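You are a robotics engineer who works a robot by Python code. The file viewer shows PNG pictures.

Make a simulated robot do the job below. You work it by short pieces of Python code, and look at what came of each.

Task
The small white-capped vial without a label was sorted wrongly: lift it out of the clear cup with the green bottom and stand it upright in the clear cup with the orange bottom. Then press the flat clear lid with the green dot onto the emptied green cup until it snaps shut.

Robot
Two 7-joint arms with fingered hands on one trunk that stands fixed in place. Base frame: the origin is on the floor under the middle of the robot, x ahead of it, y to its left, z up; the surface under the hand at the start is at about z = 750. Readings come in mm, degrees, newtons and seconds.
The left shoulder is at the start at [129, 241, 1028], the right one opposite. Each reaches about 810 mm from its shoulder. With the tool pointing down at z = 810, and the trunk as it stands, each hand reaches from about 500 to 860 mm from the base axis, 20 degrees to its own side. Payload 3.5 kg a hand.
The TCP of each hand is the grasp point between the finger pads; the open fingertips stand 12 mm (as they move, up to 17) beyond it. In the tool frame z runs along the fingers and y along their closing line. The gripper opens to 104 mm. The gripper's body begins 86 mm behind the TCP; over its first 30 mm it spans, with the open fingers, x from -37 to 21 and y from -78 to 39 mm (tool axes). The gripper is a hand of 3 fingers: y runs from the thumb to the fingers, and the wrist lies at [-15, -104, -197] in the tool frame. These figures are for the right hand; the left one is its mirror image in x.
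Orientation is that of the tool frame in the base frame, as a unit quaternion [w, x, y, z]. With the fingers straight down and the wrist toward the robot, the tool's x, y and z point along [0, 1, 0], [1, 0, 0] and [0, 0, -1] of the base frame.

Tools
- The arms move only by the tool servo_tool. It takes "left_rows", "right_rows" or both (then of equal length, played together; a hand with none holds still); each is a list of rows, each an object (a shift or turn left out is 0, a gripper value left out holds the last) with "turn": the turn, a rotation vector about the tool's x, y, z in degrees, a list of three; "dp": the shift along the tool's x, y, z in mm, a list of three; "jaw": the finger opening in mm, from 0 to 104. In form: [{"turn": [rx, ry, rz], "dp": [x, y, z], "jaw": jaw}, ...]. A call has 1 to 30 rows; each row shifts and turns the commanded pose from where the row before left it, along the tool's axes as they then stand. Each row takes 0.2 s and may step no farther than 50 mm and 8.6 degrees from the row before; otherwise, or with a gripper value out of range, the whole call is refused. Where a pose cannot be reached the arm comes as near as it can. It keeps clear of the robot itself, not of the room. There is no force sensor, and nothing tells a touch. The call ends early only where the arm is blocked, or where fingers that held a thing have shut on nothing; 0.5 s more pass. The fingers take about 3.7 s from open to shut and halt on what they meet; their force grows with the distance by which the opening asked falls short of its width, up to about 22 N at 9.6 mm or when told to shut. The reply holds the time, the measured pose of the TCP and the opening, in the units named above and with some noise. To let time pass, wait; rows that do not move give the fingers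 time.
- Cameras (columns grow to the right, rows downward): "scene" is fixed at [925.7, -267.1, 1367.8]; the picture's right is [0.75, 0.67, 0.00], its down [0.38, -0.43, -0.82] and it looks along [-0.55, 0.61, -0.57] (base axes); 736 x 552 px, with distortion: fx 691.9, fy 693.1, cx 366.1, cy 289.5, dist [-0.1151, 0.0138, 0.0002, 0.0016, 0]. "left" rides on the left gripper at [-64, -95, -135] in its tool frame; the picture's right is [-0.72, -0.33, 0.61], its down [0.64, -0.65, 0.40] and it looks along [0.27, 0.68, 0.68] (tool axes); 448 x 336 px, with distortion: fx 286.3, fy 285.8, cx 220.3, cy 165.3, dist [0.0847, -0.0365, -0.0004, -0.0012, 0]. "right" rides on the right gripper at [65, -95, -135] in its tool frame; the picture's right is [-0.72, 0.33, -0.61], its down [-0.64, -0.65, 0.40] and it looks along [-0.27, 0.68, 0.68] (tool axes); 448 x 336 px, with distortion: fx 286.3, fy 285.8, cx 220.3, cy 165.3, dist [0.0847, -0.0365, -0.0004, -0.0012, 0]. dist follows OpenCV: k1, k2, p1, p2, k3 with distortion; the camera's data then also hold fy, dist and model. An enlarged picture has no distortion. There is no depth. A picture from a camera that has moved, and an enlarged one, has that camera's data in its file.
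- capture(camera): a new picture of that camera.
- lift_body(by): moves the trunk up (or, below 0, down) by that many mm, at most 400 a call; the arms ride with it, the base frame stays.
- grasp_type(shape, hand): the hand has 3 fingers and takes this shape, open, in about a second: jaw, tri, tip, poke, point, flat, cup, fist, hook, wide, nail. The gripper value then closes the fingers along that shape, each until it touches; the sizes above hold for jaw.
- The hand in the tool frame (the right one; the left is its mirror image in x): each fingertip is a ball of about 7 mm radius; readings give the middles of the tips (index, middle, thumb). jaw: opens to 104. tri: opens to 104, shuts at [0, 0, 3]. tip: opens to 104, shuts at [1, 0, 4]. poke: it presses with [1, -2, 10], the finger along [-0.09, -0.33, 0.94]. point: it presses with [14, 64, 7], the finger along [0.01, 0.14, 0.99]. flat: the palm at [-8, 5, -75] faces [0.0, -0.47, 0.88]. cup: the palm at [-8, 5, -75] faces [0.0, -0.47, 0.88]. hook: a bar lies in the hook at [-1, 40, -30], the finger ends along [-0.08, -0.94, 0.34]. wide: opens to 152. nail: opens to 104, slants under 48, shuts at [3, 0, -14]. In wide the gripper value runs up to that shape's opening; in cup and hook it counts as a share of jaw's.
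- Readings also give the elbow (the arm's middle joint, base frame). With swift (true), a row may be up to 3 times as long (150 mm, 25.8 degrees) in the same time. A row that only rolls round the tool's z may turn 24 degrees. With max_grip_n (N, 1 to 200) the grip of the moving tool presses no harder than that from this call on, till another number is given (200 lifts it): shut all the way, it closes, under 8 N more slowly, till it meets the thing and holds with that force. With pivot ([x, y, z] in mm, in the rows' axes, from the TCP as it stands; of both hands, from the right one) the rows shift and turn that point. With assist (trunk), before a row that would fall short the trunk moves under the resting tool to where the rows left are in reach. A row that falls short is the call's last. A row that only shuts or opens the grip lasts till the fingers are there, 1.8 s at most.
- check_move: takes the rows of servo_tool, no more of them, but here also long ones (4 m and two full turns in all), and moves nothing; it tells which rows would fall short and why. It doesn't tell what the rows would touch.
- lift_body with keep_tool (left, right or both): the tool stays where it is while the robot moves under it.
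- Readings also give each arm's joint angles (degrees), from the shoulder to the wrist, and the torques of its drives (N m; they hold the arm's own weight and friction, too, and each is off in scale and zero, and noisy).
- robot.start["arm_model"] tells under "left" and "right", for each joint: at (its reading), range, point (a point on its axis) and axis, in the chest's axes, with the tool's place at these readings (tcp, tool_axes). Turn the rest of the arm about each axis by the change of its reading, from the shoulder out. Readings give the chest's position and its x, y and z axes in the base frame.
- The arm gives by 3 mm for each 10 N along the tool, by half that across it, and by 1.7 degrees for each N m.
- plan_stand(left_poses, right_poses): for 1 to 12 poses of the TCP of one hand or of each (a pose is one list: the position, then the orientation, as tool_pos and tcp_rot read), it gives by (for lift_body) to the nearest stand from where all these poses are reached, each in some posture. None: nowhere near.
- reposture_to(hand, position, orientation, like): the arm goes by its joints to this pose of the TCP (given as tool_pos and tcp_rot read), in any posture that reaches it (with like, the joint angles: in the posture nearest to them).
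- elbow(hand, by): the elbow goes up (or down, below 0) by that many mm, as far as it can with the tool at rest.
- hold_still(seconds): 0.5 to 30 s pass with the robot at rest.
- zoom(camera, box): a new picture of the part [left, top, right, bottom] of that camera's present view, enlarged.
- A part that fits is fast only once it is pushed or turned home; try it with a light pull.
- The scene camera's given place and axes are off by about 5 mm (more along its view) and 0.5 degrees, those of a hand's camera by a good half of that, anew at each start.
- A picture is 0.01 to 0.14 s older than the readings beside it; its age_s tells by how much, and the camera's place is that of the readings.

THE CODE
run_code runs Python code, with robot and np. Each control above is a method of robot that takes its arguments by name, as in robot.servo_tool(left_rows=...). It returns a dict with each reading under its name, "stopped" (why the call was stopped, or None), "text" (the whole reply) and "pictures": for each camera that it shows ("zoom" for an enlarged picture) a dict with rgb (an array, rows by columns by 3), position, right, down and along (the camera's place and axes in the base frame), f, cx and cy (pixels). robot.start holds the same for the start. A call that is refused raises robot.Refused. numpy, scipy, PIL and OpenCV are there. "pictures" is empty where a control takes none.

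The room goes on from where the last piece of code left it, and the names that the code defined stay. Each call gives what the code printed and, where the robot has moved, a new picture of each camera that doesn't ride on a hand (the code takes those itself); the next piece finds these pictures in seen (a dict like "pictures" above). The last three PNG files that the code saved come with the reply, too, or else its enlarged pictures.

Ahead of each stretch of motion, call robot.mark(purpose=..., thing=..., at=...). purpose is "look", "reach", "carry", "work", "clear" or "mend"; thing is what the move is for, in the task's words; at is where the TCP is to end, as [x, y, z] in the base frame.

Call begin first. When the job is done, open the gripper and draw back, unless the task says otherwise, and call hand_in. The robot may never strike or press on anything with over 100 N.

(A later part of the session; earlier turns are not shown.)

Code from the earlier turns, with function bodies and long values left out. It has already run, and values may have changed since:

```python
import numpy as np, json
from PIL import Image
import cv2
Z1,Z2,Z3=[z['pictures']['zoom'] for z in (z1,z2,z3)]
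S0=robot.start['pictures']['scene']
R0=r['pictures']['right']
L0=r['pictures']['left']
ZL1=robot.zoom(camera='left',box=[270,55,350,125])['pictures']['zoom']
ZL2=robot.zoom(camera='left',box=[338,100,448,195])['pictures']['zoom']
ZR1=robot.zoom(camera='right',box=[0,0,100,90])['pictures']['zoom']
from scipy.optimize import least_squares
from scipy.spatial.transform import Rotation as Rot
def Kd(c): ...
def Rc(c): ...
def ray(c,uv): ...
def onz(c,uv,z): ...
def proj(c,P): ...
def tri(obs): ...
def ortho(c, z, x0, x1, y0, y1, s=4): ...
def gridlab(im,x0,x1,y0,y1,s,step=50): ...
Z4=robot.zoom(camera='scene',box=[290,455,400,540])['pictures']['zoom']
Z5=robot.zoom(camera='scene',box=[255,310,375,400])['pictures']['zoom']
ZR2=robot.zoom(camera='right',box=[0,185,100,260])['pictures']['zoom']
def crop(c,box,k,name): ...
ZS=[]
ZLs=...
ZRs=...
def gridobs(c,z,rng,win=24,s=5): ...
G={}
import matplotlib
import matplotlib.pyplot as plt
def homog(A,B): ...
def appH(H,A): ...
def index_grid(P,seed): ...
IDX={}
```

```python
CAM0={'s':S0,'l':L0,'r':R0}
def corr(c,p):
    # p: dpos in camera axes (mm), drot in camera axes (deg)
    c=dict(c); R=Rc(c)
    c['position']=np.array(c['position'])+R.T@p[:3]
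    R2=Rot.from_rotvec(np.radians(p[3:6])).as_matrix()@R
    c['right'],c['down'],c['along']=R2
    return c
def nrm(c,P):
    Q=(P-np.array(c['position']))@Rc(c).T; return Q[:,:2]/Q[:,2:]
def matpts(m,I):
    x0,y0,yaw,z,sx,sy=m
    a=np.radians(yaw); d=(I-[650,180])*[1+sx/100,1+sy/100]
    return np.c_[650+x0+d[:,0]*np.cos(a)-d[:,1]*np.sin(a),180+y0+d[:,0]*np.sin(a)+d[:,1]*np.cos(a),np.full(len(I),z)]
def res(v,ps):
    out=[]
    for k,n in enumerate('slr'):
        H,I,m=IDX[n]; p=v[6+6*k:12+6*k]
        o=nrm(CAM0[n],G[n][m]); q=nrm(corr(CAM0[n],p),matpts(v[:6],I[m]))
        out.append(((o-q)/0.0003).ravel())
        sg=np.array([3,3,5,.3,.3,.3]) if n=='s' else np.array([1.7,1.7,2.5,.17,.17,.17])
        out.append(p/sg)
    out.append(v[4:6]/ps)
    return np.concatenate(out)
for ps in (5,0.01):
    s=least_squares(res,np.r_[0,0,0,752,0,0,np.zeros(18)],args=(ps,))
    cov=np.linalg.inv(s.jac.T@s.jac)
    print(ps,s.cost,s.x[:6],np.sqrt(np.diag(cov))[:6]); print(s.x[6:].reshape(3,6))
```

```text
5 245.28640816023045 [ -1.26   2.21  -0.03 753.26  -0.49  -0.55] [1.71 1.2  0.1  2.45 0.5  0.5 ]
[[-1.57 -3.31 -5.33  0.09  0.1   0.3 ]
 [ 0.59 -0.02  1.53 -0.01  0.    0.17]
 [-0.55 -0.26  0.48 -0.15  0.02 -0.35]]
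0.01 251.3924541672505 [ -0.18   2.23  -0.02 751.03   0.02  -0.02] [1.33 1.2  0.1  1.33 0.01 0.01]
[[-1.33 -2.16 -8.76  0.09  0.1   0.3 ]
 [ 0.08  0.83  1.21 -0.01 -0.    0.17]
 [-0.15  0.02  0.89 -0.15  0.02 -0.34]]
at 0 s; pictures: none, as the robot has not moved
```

```python
s=least_squares(res,np.r_[0,0,0,752,0,0,np.zeros(18)],args=(0.3,)); V=s.x; print(V[:6])
PS,PL,PR=V[6:12],V[12:18],V[18:24]
def rrect(cx,cy,z,L,W,r,yaw=0,n=10):
    pts=[]
    for k,(sx,sy) in enumerate(((1,1),(-1,1),(-1,-1),(1,-1))):
        for a in np.linspace(k*90,k*90+90,n):
            pts.append((sx*(L/2-r)+r*np.cos(np.radians(a)),sy*(W/2-r)+r*np.sin(np.radians(a))))
    p=np.array(pts);a=np.radians(yaw);M=np.array([[np.cos(a),-np.sin(a)],[np.sin(a),np.cos(a)]])
    p=p@M.T+[cx,cy]; return np.c_[p,np.full(len(p),z)]
def circ(cx,cy,z,r):
    a=np.linspace(0,2*np.pi,48,endpoint=False); return np.c_[cx+r*np.cos(a),cy+r*np.sin(a),np.full(48,z)]
def overlay(c,curves,name,k=2,box=None):
    im=cv2.resize(c['rgb'],None,fx=k,fy=k,interpolation=cv2.INTER_CUBIC)
    cols=[(255,0,0),(255,255,0),(0,255,255),(255,0,255),(0,0,255),(255,128,0)]
    for i,P in enumerate(curves):
        uv=(proj(c,P)+0.5)*k-0.5
        cv2.polylines(im,[np.round(uv*16).astype(np.int32)],True,cols[i%6],1,cv2.LINE_AA,4)
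    if box: im=im[int(box[1]*k):int(box[3]*k),int(box[0]*k):int(box[2]*k)]
    Image.fromarray(im).save(name)
cZ1,cZL1,cZR1=corr(Z1,PS),corr(ZL1,PL),corr(ZR1,PR)
top=tri([(cZ1,(478,298)),(cZL1,(170,102)),(cZR1,(94,111))]);print(top)
print(tri([(cZ1,(444,443)),(cZL1,(216,169)),(cZR1,(77,205))]))
a=(660,800,210,330,6)
ims=[gridlab(ortho(c,789,*a),*a,step=10) for c in (cZ1,cZL1,cZR1)]
for i,im in enumerate(ims): Image.fromarray(im).save(f'o{i}.png')
```

```text
[ -0.31   2.21  -0.03 751.42  -0.05  -0.11]
(array([752.68, 264.78, 801.88]), [0.3487765422752266, 0.20682212161452027, 0.5251410981033929])
(array([753.23, 264.74, 754.61]), [0.11076970926778512, 0.38788428805053254, 0.46999534451950814])
at 0 s; pictures: o0.png, o1.png, o2.png
```

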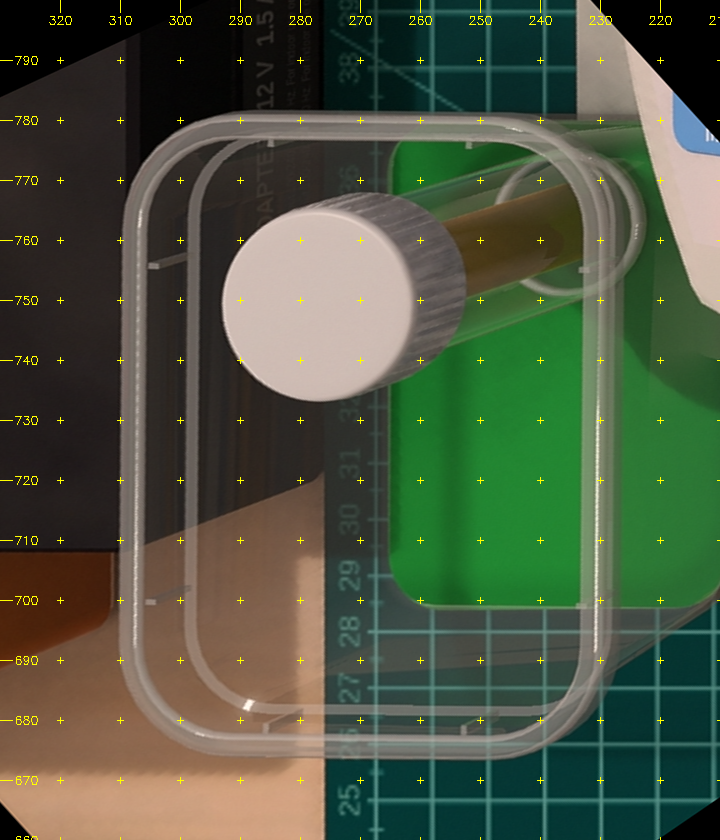

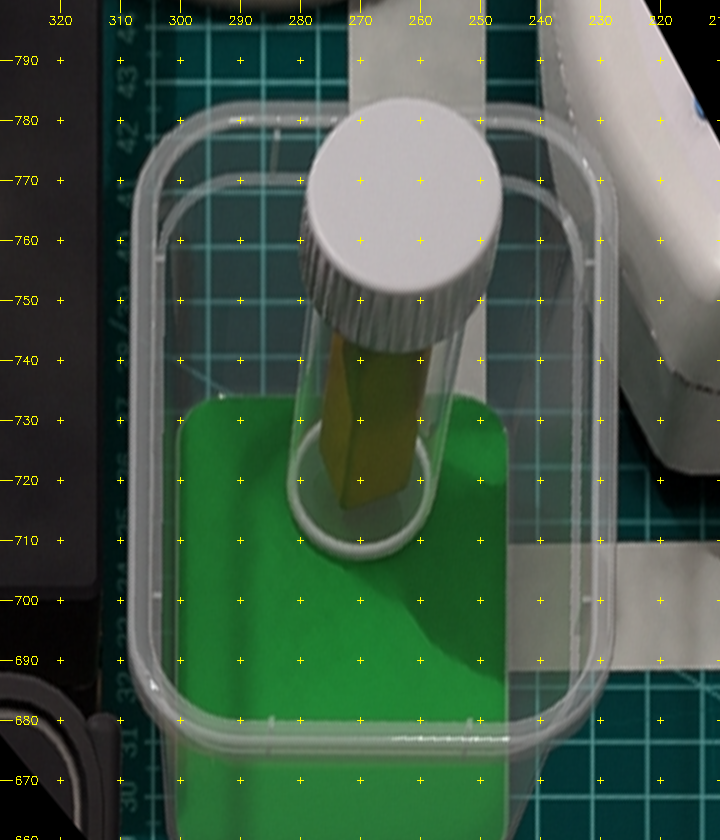

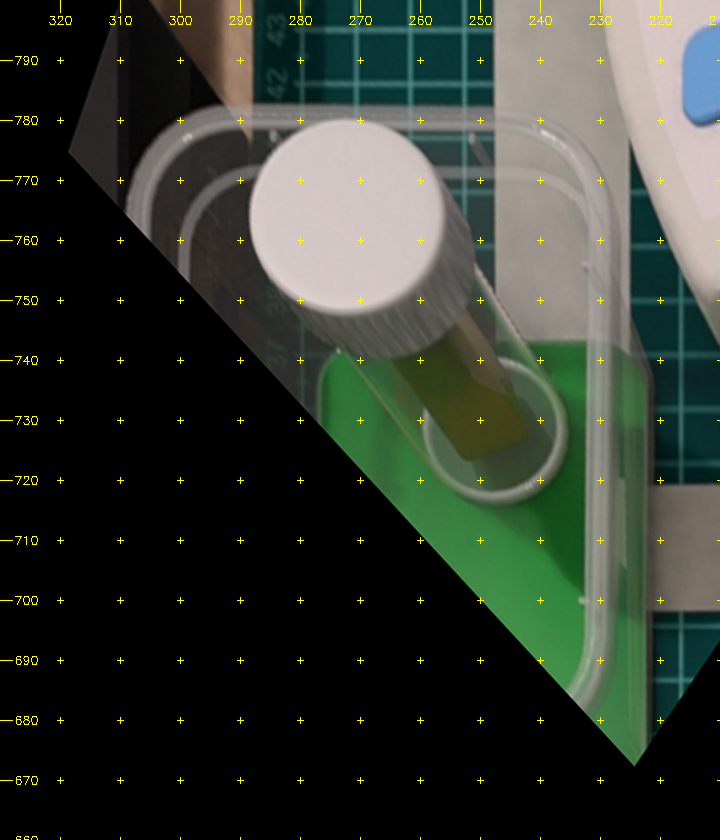

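```python
R0m=np.array([[0,1,0],[1,0,0],[0,0,-1.]]).T
def Ryaw(psi,tilt=0): return Rot.from_euler('z',psi,degrees=True)*Rot.from_matrix(R0m)*Rot.from_euler('x',tilt,degrees=True)
def q_of(R): q=R.as_quat(); return [float(q[3]),float(q[0]),float(q[1]),float(q[2])]
def R_of(q): return Rot.from_quat([q[1],q[2],q[3],q[0]])
cS0,cL0,cR0=corr(S0,PS),corr(L0,PL),corr(R0,PR)
print('tablet corner',tri([(cS0,(486,311)),(cL0,(299,120))]))
print('button',tri([(cS0,(598,356)),(cL0,(249,122))]),tri([(cS0,(694,403)),(cL0,(227,90))]))
print('orange',tri([(corr(Z2,PS),(356,367)),(corr(ZL2,PL),(268,207))]))
print('dot',tri([(corr(Z3,PS),(369,260)),(cR0,(19.5,253))]))
for psi in (0,-45,-60,-90,90):
    q=q_of(Ryaw(psi))
    poses=[[753,265,800]+q,[753,265,860]+q,[529,255,800]+q,[560,84,761]+q,[728,268,790]+q]
    r=robot.plan_stand(left_poses=poses); print(psi,r['text'])
```

```text
tablet corner (array([594.02, 318.46, 881.42]), [2.6575376594930535, 2.6575376594929736])
button (array([714.98, 385.54, 835.45]), [0.12004350710735501, 0.12004350710730984]) (array([836.74, 383.89, 836.09]), [0.24242893835564946, 0.2424289383557145])
orange (array([527.73, 252.9 , 751.07]), [2.140253967375769, 2.140253967375668])
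dot (array([559.71,  82.37, 755.2 ]), [0.002600467778733677, 0.0026004677786040575])
0 by: -100.0
-45 by: -100.0
-60 by: None
-90 by: None
90 by: None
at 0 s; pictures: scene
```

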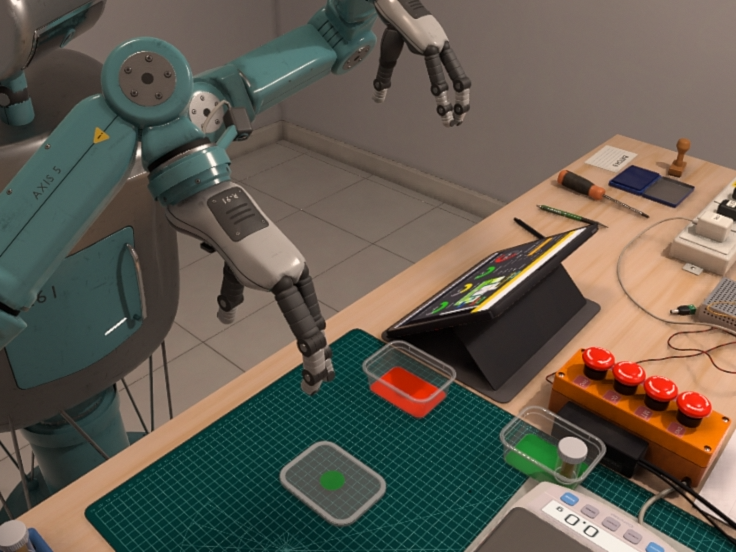

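```python
names={'vial':[753,265,800],'vial_up':[753,265,860],'orange':[529,255,800],'orange_up':[529,255,860],'lid':[560,84,761],'green':[728,268,795],'green_up':[728,268,820]}
for psi in (0,-30,-45,-90,90):
    q=q_of(Ryaw(psi))
    print('L',psi,{n:robot.plan_stand(left_poses=[p+q]).get('by') for n,p in names.items()})
for psi in (0,45,90):
    q=q_of(Ryaw(psi))
    print('R',psi,{n:robot.plan_stand(right_poses=[p+q]).get('by') for n,p in names.items()})
def rows_between(p0,Ra,p1,Rb,n,jaw=None):
    rows=[];rv=(Ra.inv()*Rb).as_rotvec()
    for i in range(n):
        R=Ra*Rot.from_rotvec(rv*i/n)
        rows.append({'dp':[float(x) for x in R.inv().apply((np.array(p1)-p0)/n)],'turn':[float(x) for x in np.degrees(rv/n)]})
    return rows
p0=np.array(robot.start['left_tool_pos']);Ra=Ryaw(0)
for psi in (0,-45,-90):
  for n in ('vial','orange','lid','green'):
    r=robot.check_move(left_rows=rows_between(p0,Ra,names[n],Ryaw(psi),14)); print(psi,n,r['text'])
```

```text
L 0 {'vial': -100.0, 'vial_up': -100.0, 'orange': 0.0, 'orange_up': 0.0, 'lid': 0.0, 'green': -100.0, 'green_up': -100.0}
L -30 {'vial': -100.0, 'vial_up': -100.0, 'orange': 0.0, 'orange_up': 0.0, 'lid': 0.0, 'green': -100.0, 'green_up': -100.0}
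L -45 {'vial': -100.0, 'vial_up': -100.0, 'orange': 0.0, 'orange_up': 0.0, 'lid': 0.0, 'green': -100.0, 'green_up': -100.0}
L -90 {'vial': None, 'vial_up': None, 'orange': 0.0, 'orange_up': 0.0, 'lid': 0.0, 'green': None, 'green_up': None}
L 90 {'vial': None, 'vial_up': None, 'orange': 0.0, 'orange_up': 0.0, 'lid': 100.0, 'green': -100.0, 'green_up': -100.0}
R 0 {'vial': None, 'vial_up': None, 'orange': None, 'orange_up': None, 'lid': 0.0, 'green': None, 'green_up': None}
R 45 {'vial': None, 'vial_up': None, 'orange': -100.0, 'orange_up': -100.0, 'lid': 0.0, 'green': None, 'green_up': None}
R 90 {'vial': None, 'vial_up': None, 'orange': -100.0, 'orange_up': None, 'lid': -100.0, 'green': None, 'green_up': None}
0 vial every row is in reach
left fingertips at the last pose, as now bent (base frame): [[811.0, 259.0, 795.0], [812.0, 276.0, 794.0], [694.0, 265.0, 797.0]]
0 orange every row is in reach
left fingertips at the last pose, as now bent (base frame): [[587.0, 249.0, 796.0], [588.0, 266.0, 795.0], [470.0, 255.0, 797.0]]
0 lid left hand would fall short: row 14 (row 14: joint 1, 2 at its end (1 is at the shoulder); short by 27.0 mm and 0.0 degrees; another posture of the arm reaches the last pose; with assist the robot looks for a place from which the rows are in reach)
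left fingertips at the last pose, as now bent (base frame): [[617.0, 77.0, 758.0], [618.0, 94.0, 757.0], [500.0, 83.0, 759.0]]
0 green every row is in reach
left fingertips at the last pose, as now bent (base frame): [[785.0, 262.0, 791.0], [786.0, 279.0, 790.0], [668.0, 268.0, 792.0]]
-45 vial left hand would fall short: row 14 (row 14: joint 1, 2 at its end (1 is at the shoulder); short by 19.0 mm and 2.0 degrees; another posture of the arm reaches the last pose; with assist the robot looks for a place from which the rows are in reach)
left fingertips at the last pose, as now bent (base frame): [[789.0, 219.0, 795.0], [802.0, 231.0, 794.0], [711.0, 306.0, 797.0]]
-45 orange every row is in reach
left fingertips at the last pose, as now bent (base frame): [[565.0, 209.0, 796.0], [578.0, 221.0, 795.0], [487.0, 296.0, 797.0]]
-45 lid every row is in reach
left fingertips at the last pose, as now bent (base frame): [[596.0, 38.0, 758.0], [609.0, 50.0, 757.0], [518.0, 125.0, 759.0]]
-45 green every row is in reach
left fingertips at the last pose, as now bent (base frame): [[765.0, 222.0, 791.0], [777.0, 234.0, 790.0], [686.0, 309.0, 792.0]]
-90 vial left hand would fall short: row 12, 13, 14 (row 12: joint 1, 2 at its end (1 is at the shoulder); short by 17.0 mm and 3.0 degrees; no clear posture reaches the last pose from here; with assist the robot looks for a place from which the rows are in reach)
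left fingertips at the last pose, as now bent (base frame): [[747.0, 206.0, 796.0], [764.0, 205.0, 795.0], [753.0, 323.0, 797.0]]
-90 orange every row is in reach
left fingertips at the last pose, as now bent (base frame): [[523.0, 196.0, 796.0], [540.0, 195.0, 795.0], [529.0, 313.0, 797.0]]
-90 lid every row is in reach
left fingertips at the last pose, as now bent (base frame): [[554.0, 26.0, 758.0], [571.0, 25.0, 757.0], [560.0, 143.0, 759.0]]
-90 green left hand would fall short: row 13, 14 (row 13: joint 1, 2 at its end (1 is at the shoulder); short by 29.0 mm and 6.0 degrees; no clear posture reaches the last pose from here; it does with the tool turned by [21.0, -21.0, 0.0] degrees about the base axes; with assist the robot looks for a place from which the rows are in reach)
left fingertips at the last pose, as now bent (base frame): [[722.0, 209.0, 791.0], [739.0, 208.0, 790.0], [728.0, 326.0, 792.0]]
at 0 s; pictures: scene
```

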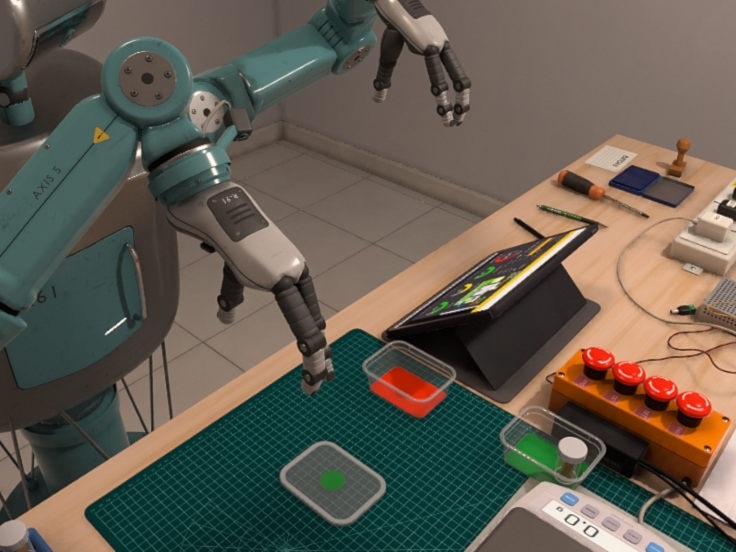

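```python
AM=robot.start['arm_model']['left']
CP=np.array(robot.start['chest position']);CA=np.array(robot.start['chest axes']).T
def fk(q,AM=AM,CP=CP,CA=CA):
    R=np.eye(3);t=np.zeros(3);pts=[];axs=[]
    for i in range(7):
        a=np.array(AM['axis'][i]);a=a/np.linalg.norm(a);p=np.array(AM['point'][i])
        pts.append(CP+CA@(R@p+t));axs.append(CA@R@a)
        Ri=Rot.from_rotvec(a*np.radians(q[i]-AM['at'][i])).as_matrix()
        t=R@(p-Ri@p)+t;R=R@Ri
    return CP+CA@(R@np.array(AM['tcp'])+t),Rot.from_matrix(CA@R@np.array(AM['tool_axes']).T),np.array(pts),np.array(axs)
q0=np.array(AM['at']);print(fk(q0)[0],q_of(fk(q0)[1]))
lo,hi=np.array(AM['range']).T
def ik(p,R,qi,w=0.01):
    def f(q):
        a,b,_,_=fk(q); return np.r_[a-p,np.degrees((b.inv()*R).as_rotvec())*3,w*(q-qi)]
    s=least_squares(f,np.clip(qi,lo+.1,hi-.1),bounds=(lo,hi)); return s.x,np.linalg.norm(s.fun[:6])
qi=np.array([95,25,-55,70,60,-70,60.])
for n,psi in (('vial',0),('vial',50),('vial',-45),('orange',0),('orange_up',0),('lid',0),('green',0)):
    q,e=ik(np.array(names[n]),Ryaw(psi),qi);print(n,psi,q,round(e,2),fk(q)[2][3])
def chain(p0,Ra,wps):
    rows=[]
    for p,psi,n in wps:
        Rb=Ryaw(psi);rows+=rows_between(p0,Ra,p,Rb,n);p0=np.array(p,float);Ra=Rb
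    return rows
tail=[([753,265,800],50,1),([753,265,860],50,1),([529,255,860],0,3),([529,255,800],0,1),([529,255,850],0,1),([560,84,830],0,2),([560,84,761],0,1),([560,84,830],0,1),([728,268,830],0,3),([728,268,780],0,1)]
for first in ([],[([430,330,1060],0,2)],[([430,380,1000],0,2)],[([450,320,1010],10,2)],[([450,396,1067],25,2)]):
    r=robot.check_move(left_rows=chain(p0,Ryaw(0),first+[([753,265,860],50,8)]+tail));print(first,r['text'].split('\n')[0])
print(r.keys())
```

```text
[ 407.45  395.33 1066.55] [-5.18579169461846e-05, 0.7073989919857782, 0.7068144467087972, -3.704049180605347e-05]
vial 0 [ 92.24  33.02 -65.95  64.34  53.77 -65.16  30.06] 0.0 [389.96 382.98 968.09]
vial 50 [ 97.19  18.74 -72.32  51.31  36.84 -87.95  79.51] 0.0 [420.37 311.57 982.9 ]
vial -45 [ 93.54  23.21 -47.43  33.61  77.29 -70.58 -44.98] 0.02 [410.92 340.05 977.  ]
orange 0 [ 79.75  64.52 -64.76 129.91  48.   -79.69  63.15] 0.0 [270.43 501.76 967.14]
orange_up 0 [ 87.28  63.61 -59.99 129.95  57.63 -86.89  60.66] 0.0 [280.88 499.8  987.05]
lid 0 [ 83.32  29.9  -76.01 114.54  34.77 -92.02  76.62] 0.0 [382.96 366.8  920.73]
green 0 [ 89.91  38.15 -66.08  74.22  52.71 -66.78  34.77] 0.0 [374.16 406.3  961.71]
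[] left hand would fall short: row 8, 9, 10, 11, 17, 18, 19 (row 8: joint 1, 2 at its end (1 is at the shoulder); short by 55.0 mm and 6.0 degrees; another posture of the arm reaches the last pose; with assist the robot looks for a place from which the rows are in reach)
[([430, 330, 1060], 0, 2)] left hand would fall short: row 9, 10, 11, 12, 13, 19, 20, 21 (row 9: joint 1, 2 at its end (1 is at the shoulder); short by 9.0 mm and 1.0 degrees; another posture of the arm reaches the last pose; with assist the robot looks for a place from which the rows are in reach)
[([430, 380, 1000], 0, 2)] left hand would fall short: row 9, 10, 11, 12, 13, 19, 20, 21 (row 9: joint 1, 2 at its end (1 is at the shoulder); short by 5.0 mm and 1.0 degrees; another posture of the arm reaches the last pose; with assist the robot looks for a place from which the rows are in reach)
[([450, 320, 1010], 10, 2)] left hand would fall short: row 9, 10, 11, 12, 13, 19, 20, 21 (row 9: joint 2 at its end (1 is at the shoulder); short by 13.0 mm and 2.0 degrees; another posture of the arm reaches the last pose; with assist the robot looks for a place from which the rows are in reach)
[([450, 396, 1067], 25, 2)] left hand would fall short: row 9, 10, 11, 12, 13, 19, 20, 21 (row 9: joint 2 at its end (1 is at the shoulder); short by 12.0 mm and 1.0 degrees; another posture of the arm reaches the last pose; with assist the robot looks for a place from which the rows are in reach)
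dict_keys(['stopped', 'text', 'left hand would fall short', 'left fingertips at the last pose, as now bent (base frame)', 'pictures'])
at 0 s; pictures: scene
```

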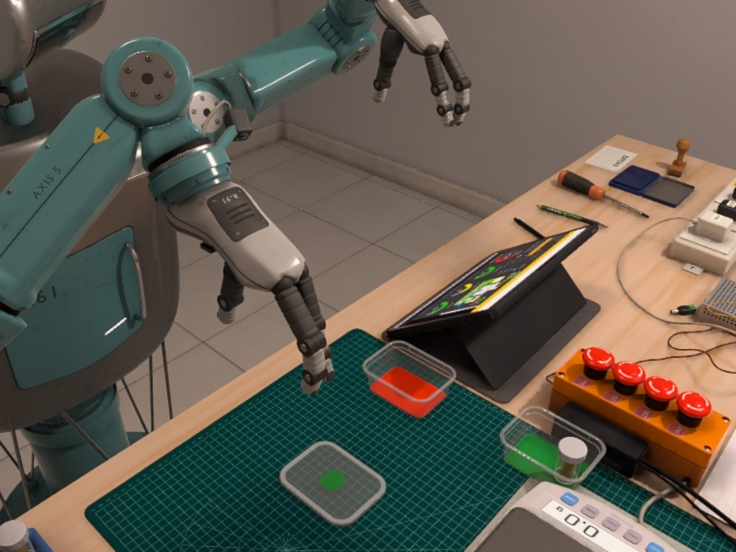

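```python
for tgt,psi in (([748,260,890],45),([748,262,890],0)):
    q1,e=ik(np.array(tgt),Ryaw(psi),np.array([100,25,-60,60,50,-85,60.]));print(q1,e,fk(q1)[2][3])
    for t in np.linspace(0,1,11):
        p,R,pts,_=fk(q0+(q1-q0)*t);print(round(t,1),p,R.as_matrix()[:,2],pts[3],pts[5])
for first in ([([450,260,900],0,4)],[([480,250,940],10,4)],[([450,260,920],20,4)]):
    r=robot.check_move(left_rows=chain(p0,Ryaw(0),first+[([753,265,860],50,8)]+tail));print(first,r['text'].split('\n')[0])
```

```text
[104.11  20.36 -67.64  56.    38.74 -95.18  71.26] 0.000867533689429352 [ 421.45  320.65 1020.67]
0.0 [ 407.45  395.33 1066.55] [-0.  0. -1.] [ 137.83  539.39 1078.3 ] [ 303.12  410.55 1263.84]
0.1 [ 440.46  423.37 1046.77] [ 0.02 -0.18 -0.98] [ 153.17  542.5  1040.42] [ 331.7   458.69 1239.03]
0.2 [ 477.06  440.65 1016.74] [ 0.02 -0.33 -0.94] [ 176.66  539.19 1006.66] [ 368.27  492.3  1205.24]
0.3 [516.77 443.55 980.54] [ 0.01 -0.44 -0.9 ] [206.88 529.45 979.14] [ 412.44  507.41 1167.82]
0.4 [557.79 431.31 943.01] [-0.02 -0.51 -0.86] [241.85 513.49 959.5 ] [ 461.85  502.3  1132.19]
0.5 [597.66 406.16 908.58] [-0.05 -0.54 -0.84] [279.28 491.71 948.82] [ 512.63  477.61 1102.74]
0.6 [634.29 372.75 880.77] [-0.09 -0.52 -0.85] [316.67 464.7  947.48] [ 560.37  436.13 1082.15]
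0.7 [666.79 336.93 862.25] [-0.12 -0.46 -0.88] [351.59 433.2  955.19] [ 601.14  382.21 1071.24]
0.8 [695.74 304.2  855.52] [-0.12 -0.34 -0.93] [381.81 398.07 971.  ] [ 632.29  321.05 1069.35]
0.9 [722.53 278.26 863.54] [-0.08 -0.19 -0.98] [405.53 360.23 993.45] [ 652.89  257.82 1075.12]
1.0 [748. 260. 890.] [-0. -0. -1.] [ 421.45  320.65 1020.67] [ 663.51  196.88 1087.26]
[ 99.55  32.22 -60.84  65.54  55.38 -76.32  27.73] 0.001706653072280831 [ 397.15  380.2  1003.81]
0.0 [ 407.45  395.33 1066.55] [-0.  0. -1.] [ 137.83  539.39 1078.3 ] [ 303.12  410.55 1263.84]
0.1 [ 438.66  416.32 1051.8 ] [ 0.03 -0.14 -0.99] [ 150.32  542.43 1046.09] [ 327.84  452.18 1242.78]
0.2 [ 473.03  430.21 1030.09] [ 0.05 -0.25 -0.97] [ 169.32  540.82 1016.92] [ 358.58  483.04 1214.88]
0.3 [ 510.27  434.24 1003.57] [ 0.05 -0.34 -0.94] [193.89 534.54 992.29] [ 395.26  500.36 1183.67]
0.4 [549.34 427.11 974.98] [ 0.04 -0.39 -0.92] [222.77 523.66 973.44] [ 436.61  502.64 1152.81]
0.5 [588.61 409.27 947.14] [ 0.01 -0.41 -0.91] [254.46 508.38 961.26] [ 480.33  489.83 1125.52]
0.6 [626.35 382.8  922.43] [-0.01 -0.4  -0.92] [287.28 489.03 956.26] [ 523.54  463.22 1104.09]
0.7 [661.25 351.06 902.76] [-0.04 -0.36 -0.93] [319.51 466.02 958.53] [ 563.38  425.28 1089.71]
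0.8 [692.81 318.   889.66] [-0.05 -0.27 -0.96] [349.5  439.83 967.73] [ 597.48  379.23 1082.53]
0.9 [721.42 287.37 884.74] [-0.04 -0.15 -0.99] [375.79 411.03 983.17] [ 624.38  328.69 1082.  ]
1.0 [748. 262. 890.] [ 0.  0. -1.] [ 397.15  380.2  1003.81] [ 643.64  277.14 1087.27]
[([450, 260, 900], 0, 4)] left hand would fall short: row 4, 11, 12, 13, 14, 15, 21, 22, 23 (row 4: joint 4 at its end (1 is at the shoulder); short by 19.0 mm and 0.0 degrees; another posture of the arm reaches the last pose; with assist the robot looks for a place from which the rows are in reach)
[([480, 250, 940], 10, 4)] left hand would fall short: row 11, 12, 13, 14, 15, 21, 22, 23 (row 11: joint 1, 2 at its end (1 is at the shoulder); short by 23.0 mm and 3.0 degrees; another posture of the arm reaches the last pose; with assist the robot looks for a place from which the rows are in reach)
[([450, 260, 920], 20, 4)] left hand would fall short: row 11, 12, 13, 14, 15, 21, 22, 23 (row 11: joint 1, 2 at its end (1 is at the shoulder); short by 22.0 mm and 2.0 degrees; another posture of the arm reaches the last pose; with assist the robot looks for a place from which the rows are in reach)
at 0 s; pictures: scene
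```

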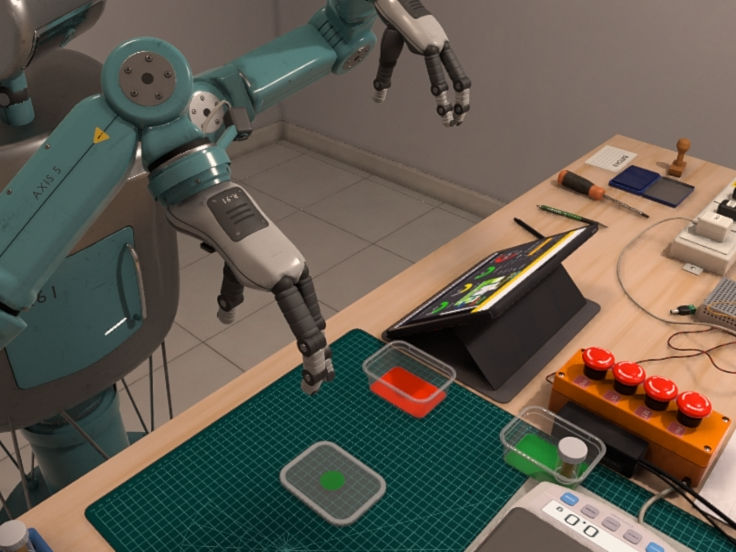

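```python
for tgt,psi in (([680,285,975],10),([660,290,985],0)):
    q1,e=ik(np.array(tgt),Ryaw(psi),np.array([100,40,-55,80,60,-90,45.]));print(q1,e,fk(q1)[2][3])
    for t in np.linspace(0,1,11):
        p,R,pts,_=fk(q0+(q1-q0)*t);print(round(t,1),p,p+R.apply([0,-60,10]),p+R.apply([0,60,10]),pts[3])
```

```text
[105.19  40.68 -57.26  83.99  56.09 -94.72  42.27] 0.0002729804647423356 [ 374.31  418.88 1032.87]
0.0 [ 407.45  395.33 1066.55] [ 347.45  395.38 1056.56] [ 467.45  395.28 1056.55] [ 137.83  539.39 1078.3 ]
0.1 [ 429.37  413.87 1052.78] [ 369.69  408.49 1042.3 ] [ 489.38  417.15 1043.38] [ 148.05  542.29 1050.41]
0.2 [ 454.33  425.03 1035.28] [ 395.06  415.5  1025.48] [ 514.09  430.69 1025.46] [ 164.45  541.63 1025.4 ]
0.3 [ 482.26  427.63 1016.11] [ 423.29  415.3  1007.73] [ 541.68  434.73 1005.2 ] [ 186.2   537.36 1004.65]
0.4 [512.48 421.41 997.43] [453.64 407.52 990.73] [571.54 429.15 985.1 ] [212.15 529.53 989.28]
0.5 [543.82 407.08 981.14] [484.94 392.68 975.97] [602.55 414.92 967.41] [240.94 518.24 980.15]
0.6 [574.95 386.22 968.71] [515.93 372.06 964.58] [633.43 393.97 953.91] [271.06 503.69 977.77]
0.7 [604.7  361.06 961.18] [545.5  347.61 957.28] [663.06 368.85 945.91] [300.91 486.13 982.25]
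0.8 [632.28 334.18 959.24] [572.94 321.66 954.56] [690.7  342.37 944.42] [328.98 465.9  993.37]
0.9 [657.37 308.11 963.56] [598.02 296.61 956.89] [716.06 317.19 950.39] [ 353.84  443.35 1010.53]
1.0 [680. 285. 975.] [620.91 274.58 965.  ] [739.09 295.42 965.  ] [ 374.31  418.88 1032.87]
[104.36  44.88 -54.22  87.87  62.45 -93.3   33.33] 0.0004588983001927752 [ 360.13  436.93 1031.44]
0.0 [ 407.45  395.33 1066.55] [ 347.45  395.38 1056.56] [ 467.45  395.28 1056.55] [ 137.83  539.39 1078.3 ]
0.1 [ 427.14  411.59 1054.1 ] [ 367.38  407.65 1043.47] [ 487.22  413.7  1044.83] [ 147.    542.19 1052.47]
0.2 [ 449.69  421.25 1038.77] [ 390.16  414.43 1028.32] [ 509.71  424.68 1029.51] [ 161.83  541.93 1029.23]
0.3 [ 475.04  423.39 1022.25] [ 415.6   414.86 1012.53] [ 534.95  427.32 1012.52] [ 181.62  538.57 1009.77]
0.4 [ 502.6   417.8  1006.29] [443.1  408.66 997.52] [562.4  421.52 995.81] [205.38 532.11 995.13]
0.5 [531.4  405.01 992.44] [471.73 396.23 984.58] [591.1  408.01 981.15] [231.95 522.64 986.08]
0.6 [560.3  386.23 981.86] [500.39 378.56 974.64] [619.91 388.23 969.89] [260.   510.31 983.13]
0.7 [588.23 363.21 975.35] [528.1  357.18 968.34] [647.78 364.22 963.  ] [288.16 495.3  986.46]
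0.8 [614.37 338.06 973.41] [554.13 333.98 966.07] [673.95 338.3  961.14] [315.06 477.87 995.94]
0.9 [638.32 312.99 976.45] [578.1  310.95 968.14] [698.04 312.86 964.9 ] [ 339.43  458.31 1011.16]
1.0 [660. 290. 985.] [600. 290. 975.] [720. 290. 975.] [ 360.13  436.93 1031.44]
at 0 s; pictures: none, as the robot has not moved
```

```python
tgt=[680,285,975]
q1,e=ik(np.array(tgt),Ryaw(10),np.array([100,40,-55,80,60,-90,45.]))
robot.mark(purpose='reach',thing='small white-capped vial',at=[753,265,800])
st=robot.reposture_to(hand='left',position=tgt,orientation=q_of(Ryaw(10)),like=[float(x) for x in q1])
print(st['text'])
p=np.array(st['left_tool_pos']);R=R_of(st['left_tcp_rot'])
r=robot.check_move(left_rows=chain(p,R,[([753,265,860],50,5)]+tail));print(r['text'])
L1=robot.capture(camera='left')['pictures']['left']
crop(L1,(0,0,448,336),2,'a.png')
```

```text
time: 2.9
left_tool_pos: [680.2, 286.0, 974.9]
left_tcp_rot: [-0.001, 0.642, 0.767, 0.001]
left_width: 104.0
left_shape: jaw
left_fingertips: [[-5.6, 57.9, 3.3], [11.1, 58.7, 4.1], [-0.7, -59.2, 1.6]]
left_joint angles: [104.1, 39.9, -55.1, 83.8, 54.5, -95.9, 41.5]
left_joint torques: [14.35, 0.52, 5.07, 1.96, -0.31, 0.43, 0.08]
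left_elbow: [374.4, 418.1, 1025.9]
right_tool_pos: [567.5, 7.7, 1003.5]
right_tcp_rot: [0.0, 0.707, 0.707, 0.0]
right_width: 103.9
right_shape: jaw
right_fingertips: [[6.3, 58.1, 2.9], [-10.7, 58.6, 3.7], [-0.1, -58.4, 2.6]]
right_joint angles: [109.2, 4.7, -57.4, 92.6, 51.7, -115.1, 68.4]
right_joint torques: [12.63, -0.5, 6.42, 0.61, -0.81, 0.3, 0.38]
right_elbow: [431.8, -239.1, 1051.5]
trunk travel left (down, up): [-128.0, 626.0]
chest position: [110.7, 0.2, 1033.9]
chest axes: [[0.9522, -0.0001, -0.3055], [0.0001, 1.0, -0.0001], [0.3055, 0.0, 0.9522]]
every row is in reach
left fingertips at the last pose, as now bent (base frame): [[786.0, 260.0, 777.0], [787.0, 277.0, 776.0], [669.0, 266.0, 778.0]]
at 3 s; pictures: scene, a.png
```

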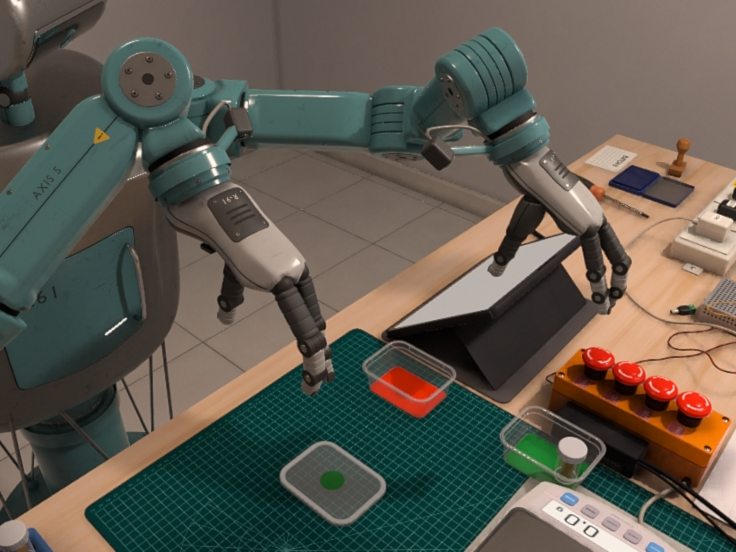

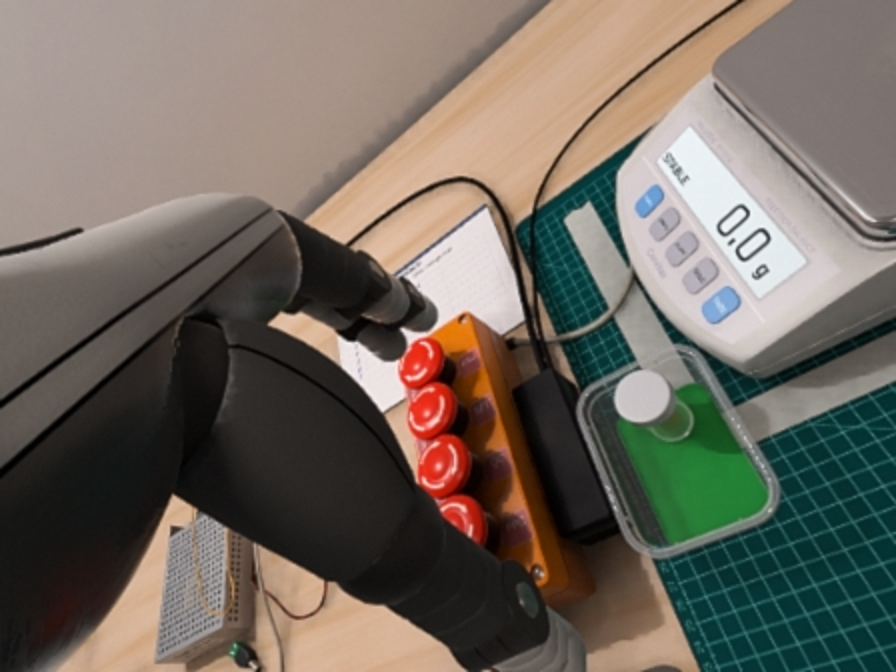

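```python
ZT=robot.zoom(camera='scene',box=[370,210,620,400])['pictures']['zoom']
S1=seen['scene']
Image.fromarray(ZT['rgb']).save('a.png')
d=np.abs(S1['rgb'].astype(int)-S0['rgb'].astype(int)).astype(np.uint8)
crop(np.clip(d.astype(int)*3,0,255).astype(np.uint8),(360,200,640,420),3,'b.png')
ZL1b=robot.zoom(camera='left',box=[270,165,410,285])['pictures']['zoom']
ZL1s=[robot.zoom(camera='left',box=b)['pictures']['zoom'] for b in ([330,245,448,336],[360,170,448,260],[250,70,340,180])]
crop(ZL1b,(0,0,448,333),2,'c.png')
print(ZL1b['rgb'].shape)
```

```text
(333, 448, 3)
at 3 s; pictures: a.png, b.png, c.png
```

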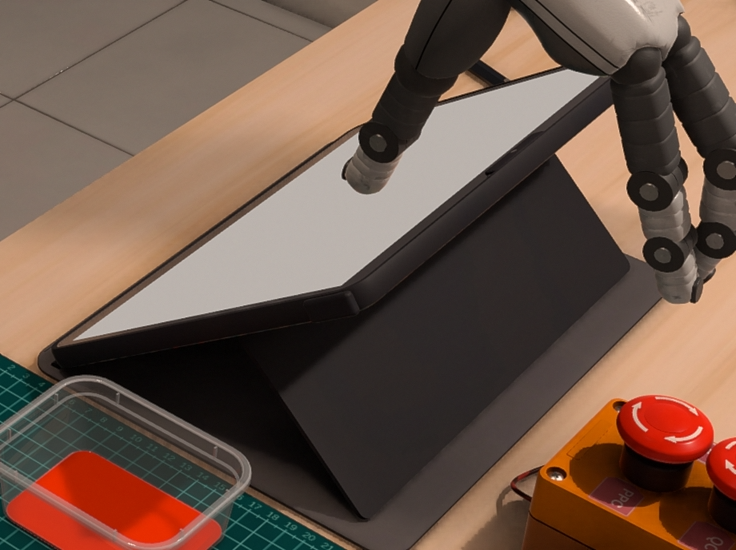

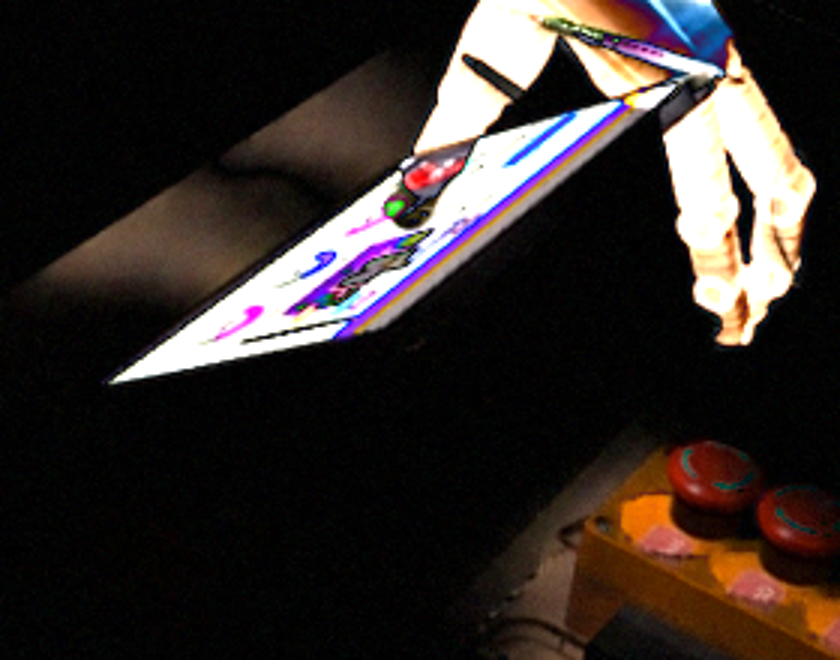

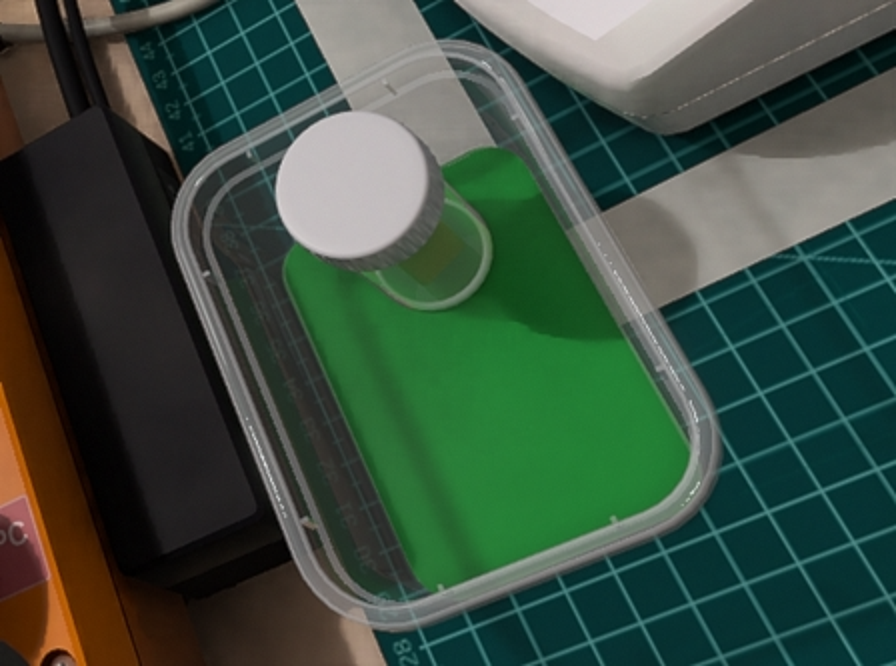

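```python
VIEWS=[]
for n in 'slr':
    H,I,m=IDX[n]; VIEWS.append(dict(n=n,cam=CAM0[n],o=nrm(CAM0[n],G[n][m]),I=I[m]))
def addview(n,zs):
    P_={'s':PS,'l':PL,'r':PR}[n]
    cs=[corr(c,P_) for c in zs]
    O=[];P=[]
    for c in cs:
        g=gridobs(c,V[3],(380,960,-130,310))
        if len(g): g=np.array(g);P.append(g);O.append(nrm(c,g))
    P=np.vstack(P);O=np.vstack(O)
    I=np.round((P[:,:2]-V[:2])/10)*10
    e=P[:,:2]-matpts(V[:6],I)[:,:2]; m=np.linalg.norm(e-np.median(e,0),axis=1)<1.5
    print('view',n,m.sum(),len(m),e[m].mean(0),e[m].std(0),[c['position'] for c in zs])
    VIEWS.append(dict(n=n,cam=zs[0],o=O[m],I=I[m]))
def res2(v,ps):
    out=[]
    for k,n in enumerate('slr'):
        sg=np.array([3,3,6,.3,.3,.3]) if n=='s' else np.array([1.7,1.7,3,.17,.17,.17])
        out.append(v[6+6*k:12+6*k]/sg)
    for j,w in enumerate(VIEWS):
        k='slr'.index(w['n']);e=v[24+6*j:30+6*j]
        out.append(((w['o']-nrm(corr(w['cam'],v[6+6*k:12+6*k]+e),matpts(v[:6],w['I'])))/0.0005).ravel())
        out.append(e/np.array([.4,.4,.4,.07,.07,.07]))
    out.append(v[4:6]/ps)
    return np.concatenate(out)
def solve(ps=0.3):
    global V,PS,PL,PR
    s=least_squares(res2,np.r_[V[:24],np.zeros(6*len(VIEWS))],args=(ps,));V=s.x
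    PS,PL,PR=V[6:12],V[12:18],V[18:24]
    print(s.cost,V[:6],np.sqrt(np.diag(np.linalg.inv(s.jac.T@s.jac)))[:6]);print(V[6:].reshape(-1,6))
addview('l',ZL1s+[ZL1b]);solve(5);solve(0.2)
def cv_(c,j): 
    return corr(c,V[6+6*'slr'.index(VIEWS[j]['n']):][:6]+V[24+6*j:30+6*j])
print(tri([(cv_(Z1,0),(478,298)),(cv_(ZL1,1),(170,102)),(cv_(ZR1,2),(94,111)),(cv_(ZL1b,3),(176.5,92.5))]))
```

```text
view l 65 65 [-0.03 -0.4 ] [0.47 0.2 ] [array([ 599. ,  205.5, 1106.9]), array([ 599. ,  205.5, 1106.9]), array([ 599. ,  205.5, 1106.9]), array([ 599. ,  205.5, 1106.9])]
102.48117467548494 [  0.23   2.11  -0.02 750.08   0.18   0.13] [1.38 1.18 0.08 1.58 0.18 0.18]
[[-1.13 -1.5  -9.69  0.09  0.1   0.28]
 [-0.13  0.61  0.83  0.01  0.01  0.16]
 [-0.16  0.28  1.26 -0.13  0.02 -0.3 ]
 [-0.02 -0.03 -0.04  0.    0.01  0.02]
 [ 0.31  0.33  0.38 -0.   -0.01 -0.  ]
 [-0.01  0.02  0.02 -0.02  0.   -0.05]
 [-0.32 -0.29 -0.36  0.    0.01  0.03]]
102.72947206289192 [  0.11   2.28  -0.02 750.44   0.09   0.03] [1.37 1.15 0.08 1.49 0.11 0.11]
[[-0.98 -1.68 -8.96  0.09  0.1   0.29]
 [-0.16  0.59  0.93  0.02  0.02  0.16]
 [-0.33  0.09  1.25 -0.13  0.02 -0.29]
 [-0.02 -0.03 -0.04  0.    0.01  0.02]
 [ 0.33  0.25  0.47 -0.01 -0.01  0.  ]
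 [-0.02  0.    0.02 -0.02  0.   -0.05]
 [-0.34 -0.21 -0.46  0.01  0.01  0.02]]
(array([753.09, 264.83, 800.96]), [0.30523645003617095, 0.046944597428435396, 0.663506128982514, 0.5211891239405948])
at 3 s; pictures: none, as the robot has not moved
```

```python
from scipy.interpolate import PchipInterpolator, BSpline
from scipy.spatial.transform import Slerp
cmd_p=np.array([680,285,975.]);cmd_R=Ryaw(10)
def mkrows(poses,jaws=None):
    p,R=cmd_p.copy(),cmd_R;rows=[]
    for i,(p1,R1) in enumerate(poses):
        r={'dp':[round(float(x),3) for x in R.inv().apply(p1-p)],'turn':[round(float(x),4) for x in np.degrees((R.inv()*R1).as_rotvec())]}
        if jaws is not None and jaws[i] is not None: r['jaw']=float(jaws[i])
        assert np.linalg.norm(r['dp'])<=50 and np.linalg.norm(r['turn'])<=8.6,(i,r)
        rows.append(r);p,R=np.array(p1,float),R1
    return rows
def path(ctrl,R1,n,rspan=(0,1)):
    # smooth B-spline through control polygon, eased in and out
    C=np.vstack([cmd_p]+[np.array(c,float) for c in ctrl]);k=min(2,len(C)-1)
    t=np.r_[[0]*k,np.linspace(0,1,len(C)-k+1),[1]*k];u=np.linspace(0,1,600);P=BSpline(t,C,k)(u)
    L=np.r_[0,np.cumsum(np.linalg.norm(np.diff(P,axis=0),axis=1))];L=L/L[-1] if L[-1]>0 else u
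    x=np.arange(1,n+1)/n;e=0.15*x+0.85*(3*x**2-2*x**3)
    sl=Slerp([0,1],Rot.concatenate([cmd_R,R1]))
    return [(np.array([np.interp(s,L,P[:,d]) for d in range(3)]),sl(float(np.clip((s-rspan[0])/(rspan[1]-rspan[0]),0,1)))) for s in e]
def show(st):
    print('t',st['time'],'stopped',st['stopped'],'pos',st['left_tool_pos'],'cmd',cmd_p,'rot err',np.degrees((cmd_R.inv()*R_of(st['left_tcp_rot'])).as_rotvec()))
    print(' w',st['left_width'],st['left_fingertips'],'\n q',st['left_joint angles'],'tau',st['left_joint torques'],'chest',st['chest position'])
def go(poses,jaws=None,**kw):
    global cmd_p,cmd_R,st
    rows=mkrows(poses,jaws)
    c=robot.check_move(left_rows=rows)
    if 'every row is in reach' not in c['text']: raise Exception(c['text'])
    st=robot.servo_tool(left_rows=rows,**kw)
    cmd_p,cmd_R=np.array(poses[-1][0],float),poses[-1][1]
    show(st)
    if st['stopped']: print(st['text'])
    return st
vial=np.array([753.0,264.8,801])
Rg=Ryaw(60)
pg=vial-Rg.apply([2,0,0]);print(pg)
P=path([[pg[0]-5,pg[1],885],[pg[0],pg[1],825]],Rg,12)
go(P,jaws=np.linspace(104,42,13)[1:])
print(st['pictures'].keys())
L2=robot.capture(camera='left')['pictures']['left']
ZA=robot.zoom(camera='scene',box=[490,385,630,495])['pictures']['zoom']
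ZB=robot.zoom(camera='left',box=[170,140,350,275])['pictures']['zoom']
crop(L2,(0,0,448,336),2,'a.png');crop(ZA,(0,0,736,550),1.5,'b.png');crop(ZB,(0,0,448,333),2,'c.png')
```

```text
[754.73 263.8  801.  ]
t 5.7 stopped None pos [755.4, 263.1, 824.6] cmd [754.73 263.8  825.  ] rot err [0.2  0.3  0.02]
 w 41.5 [[-6.4, 26.7, 4.0], [11.0, 27.4, 4.4], [0.2, -28.6, 2.8]] 
 q [98.9, 11.2, -63.8, 39.9, 28.7, -93.9, 80.7] tau [16.73, 0.32, 2.44, 3.0, -0.66, 0.06, 0.08] chest [110.3, 0.2, 1034.0]
dict_keys([])
at 6 s; pictures: scene, a.png, b.png, c.png
```

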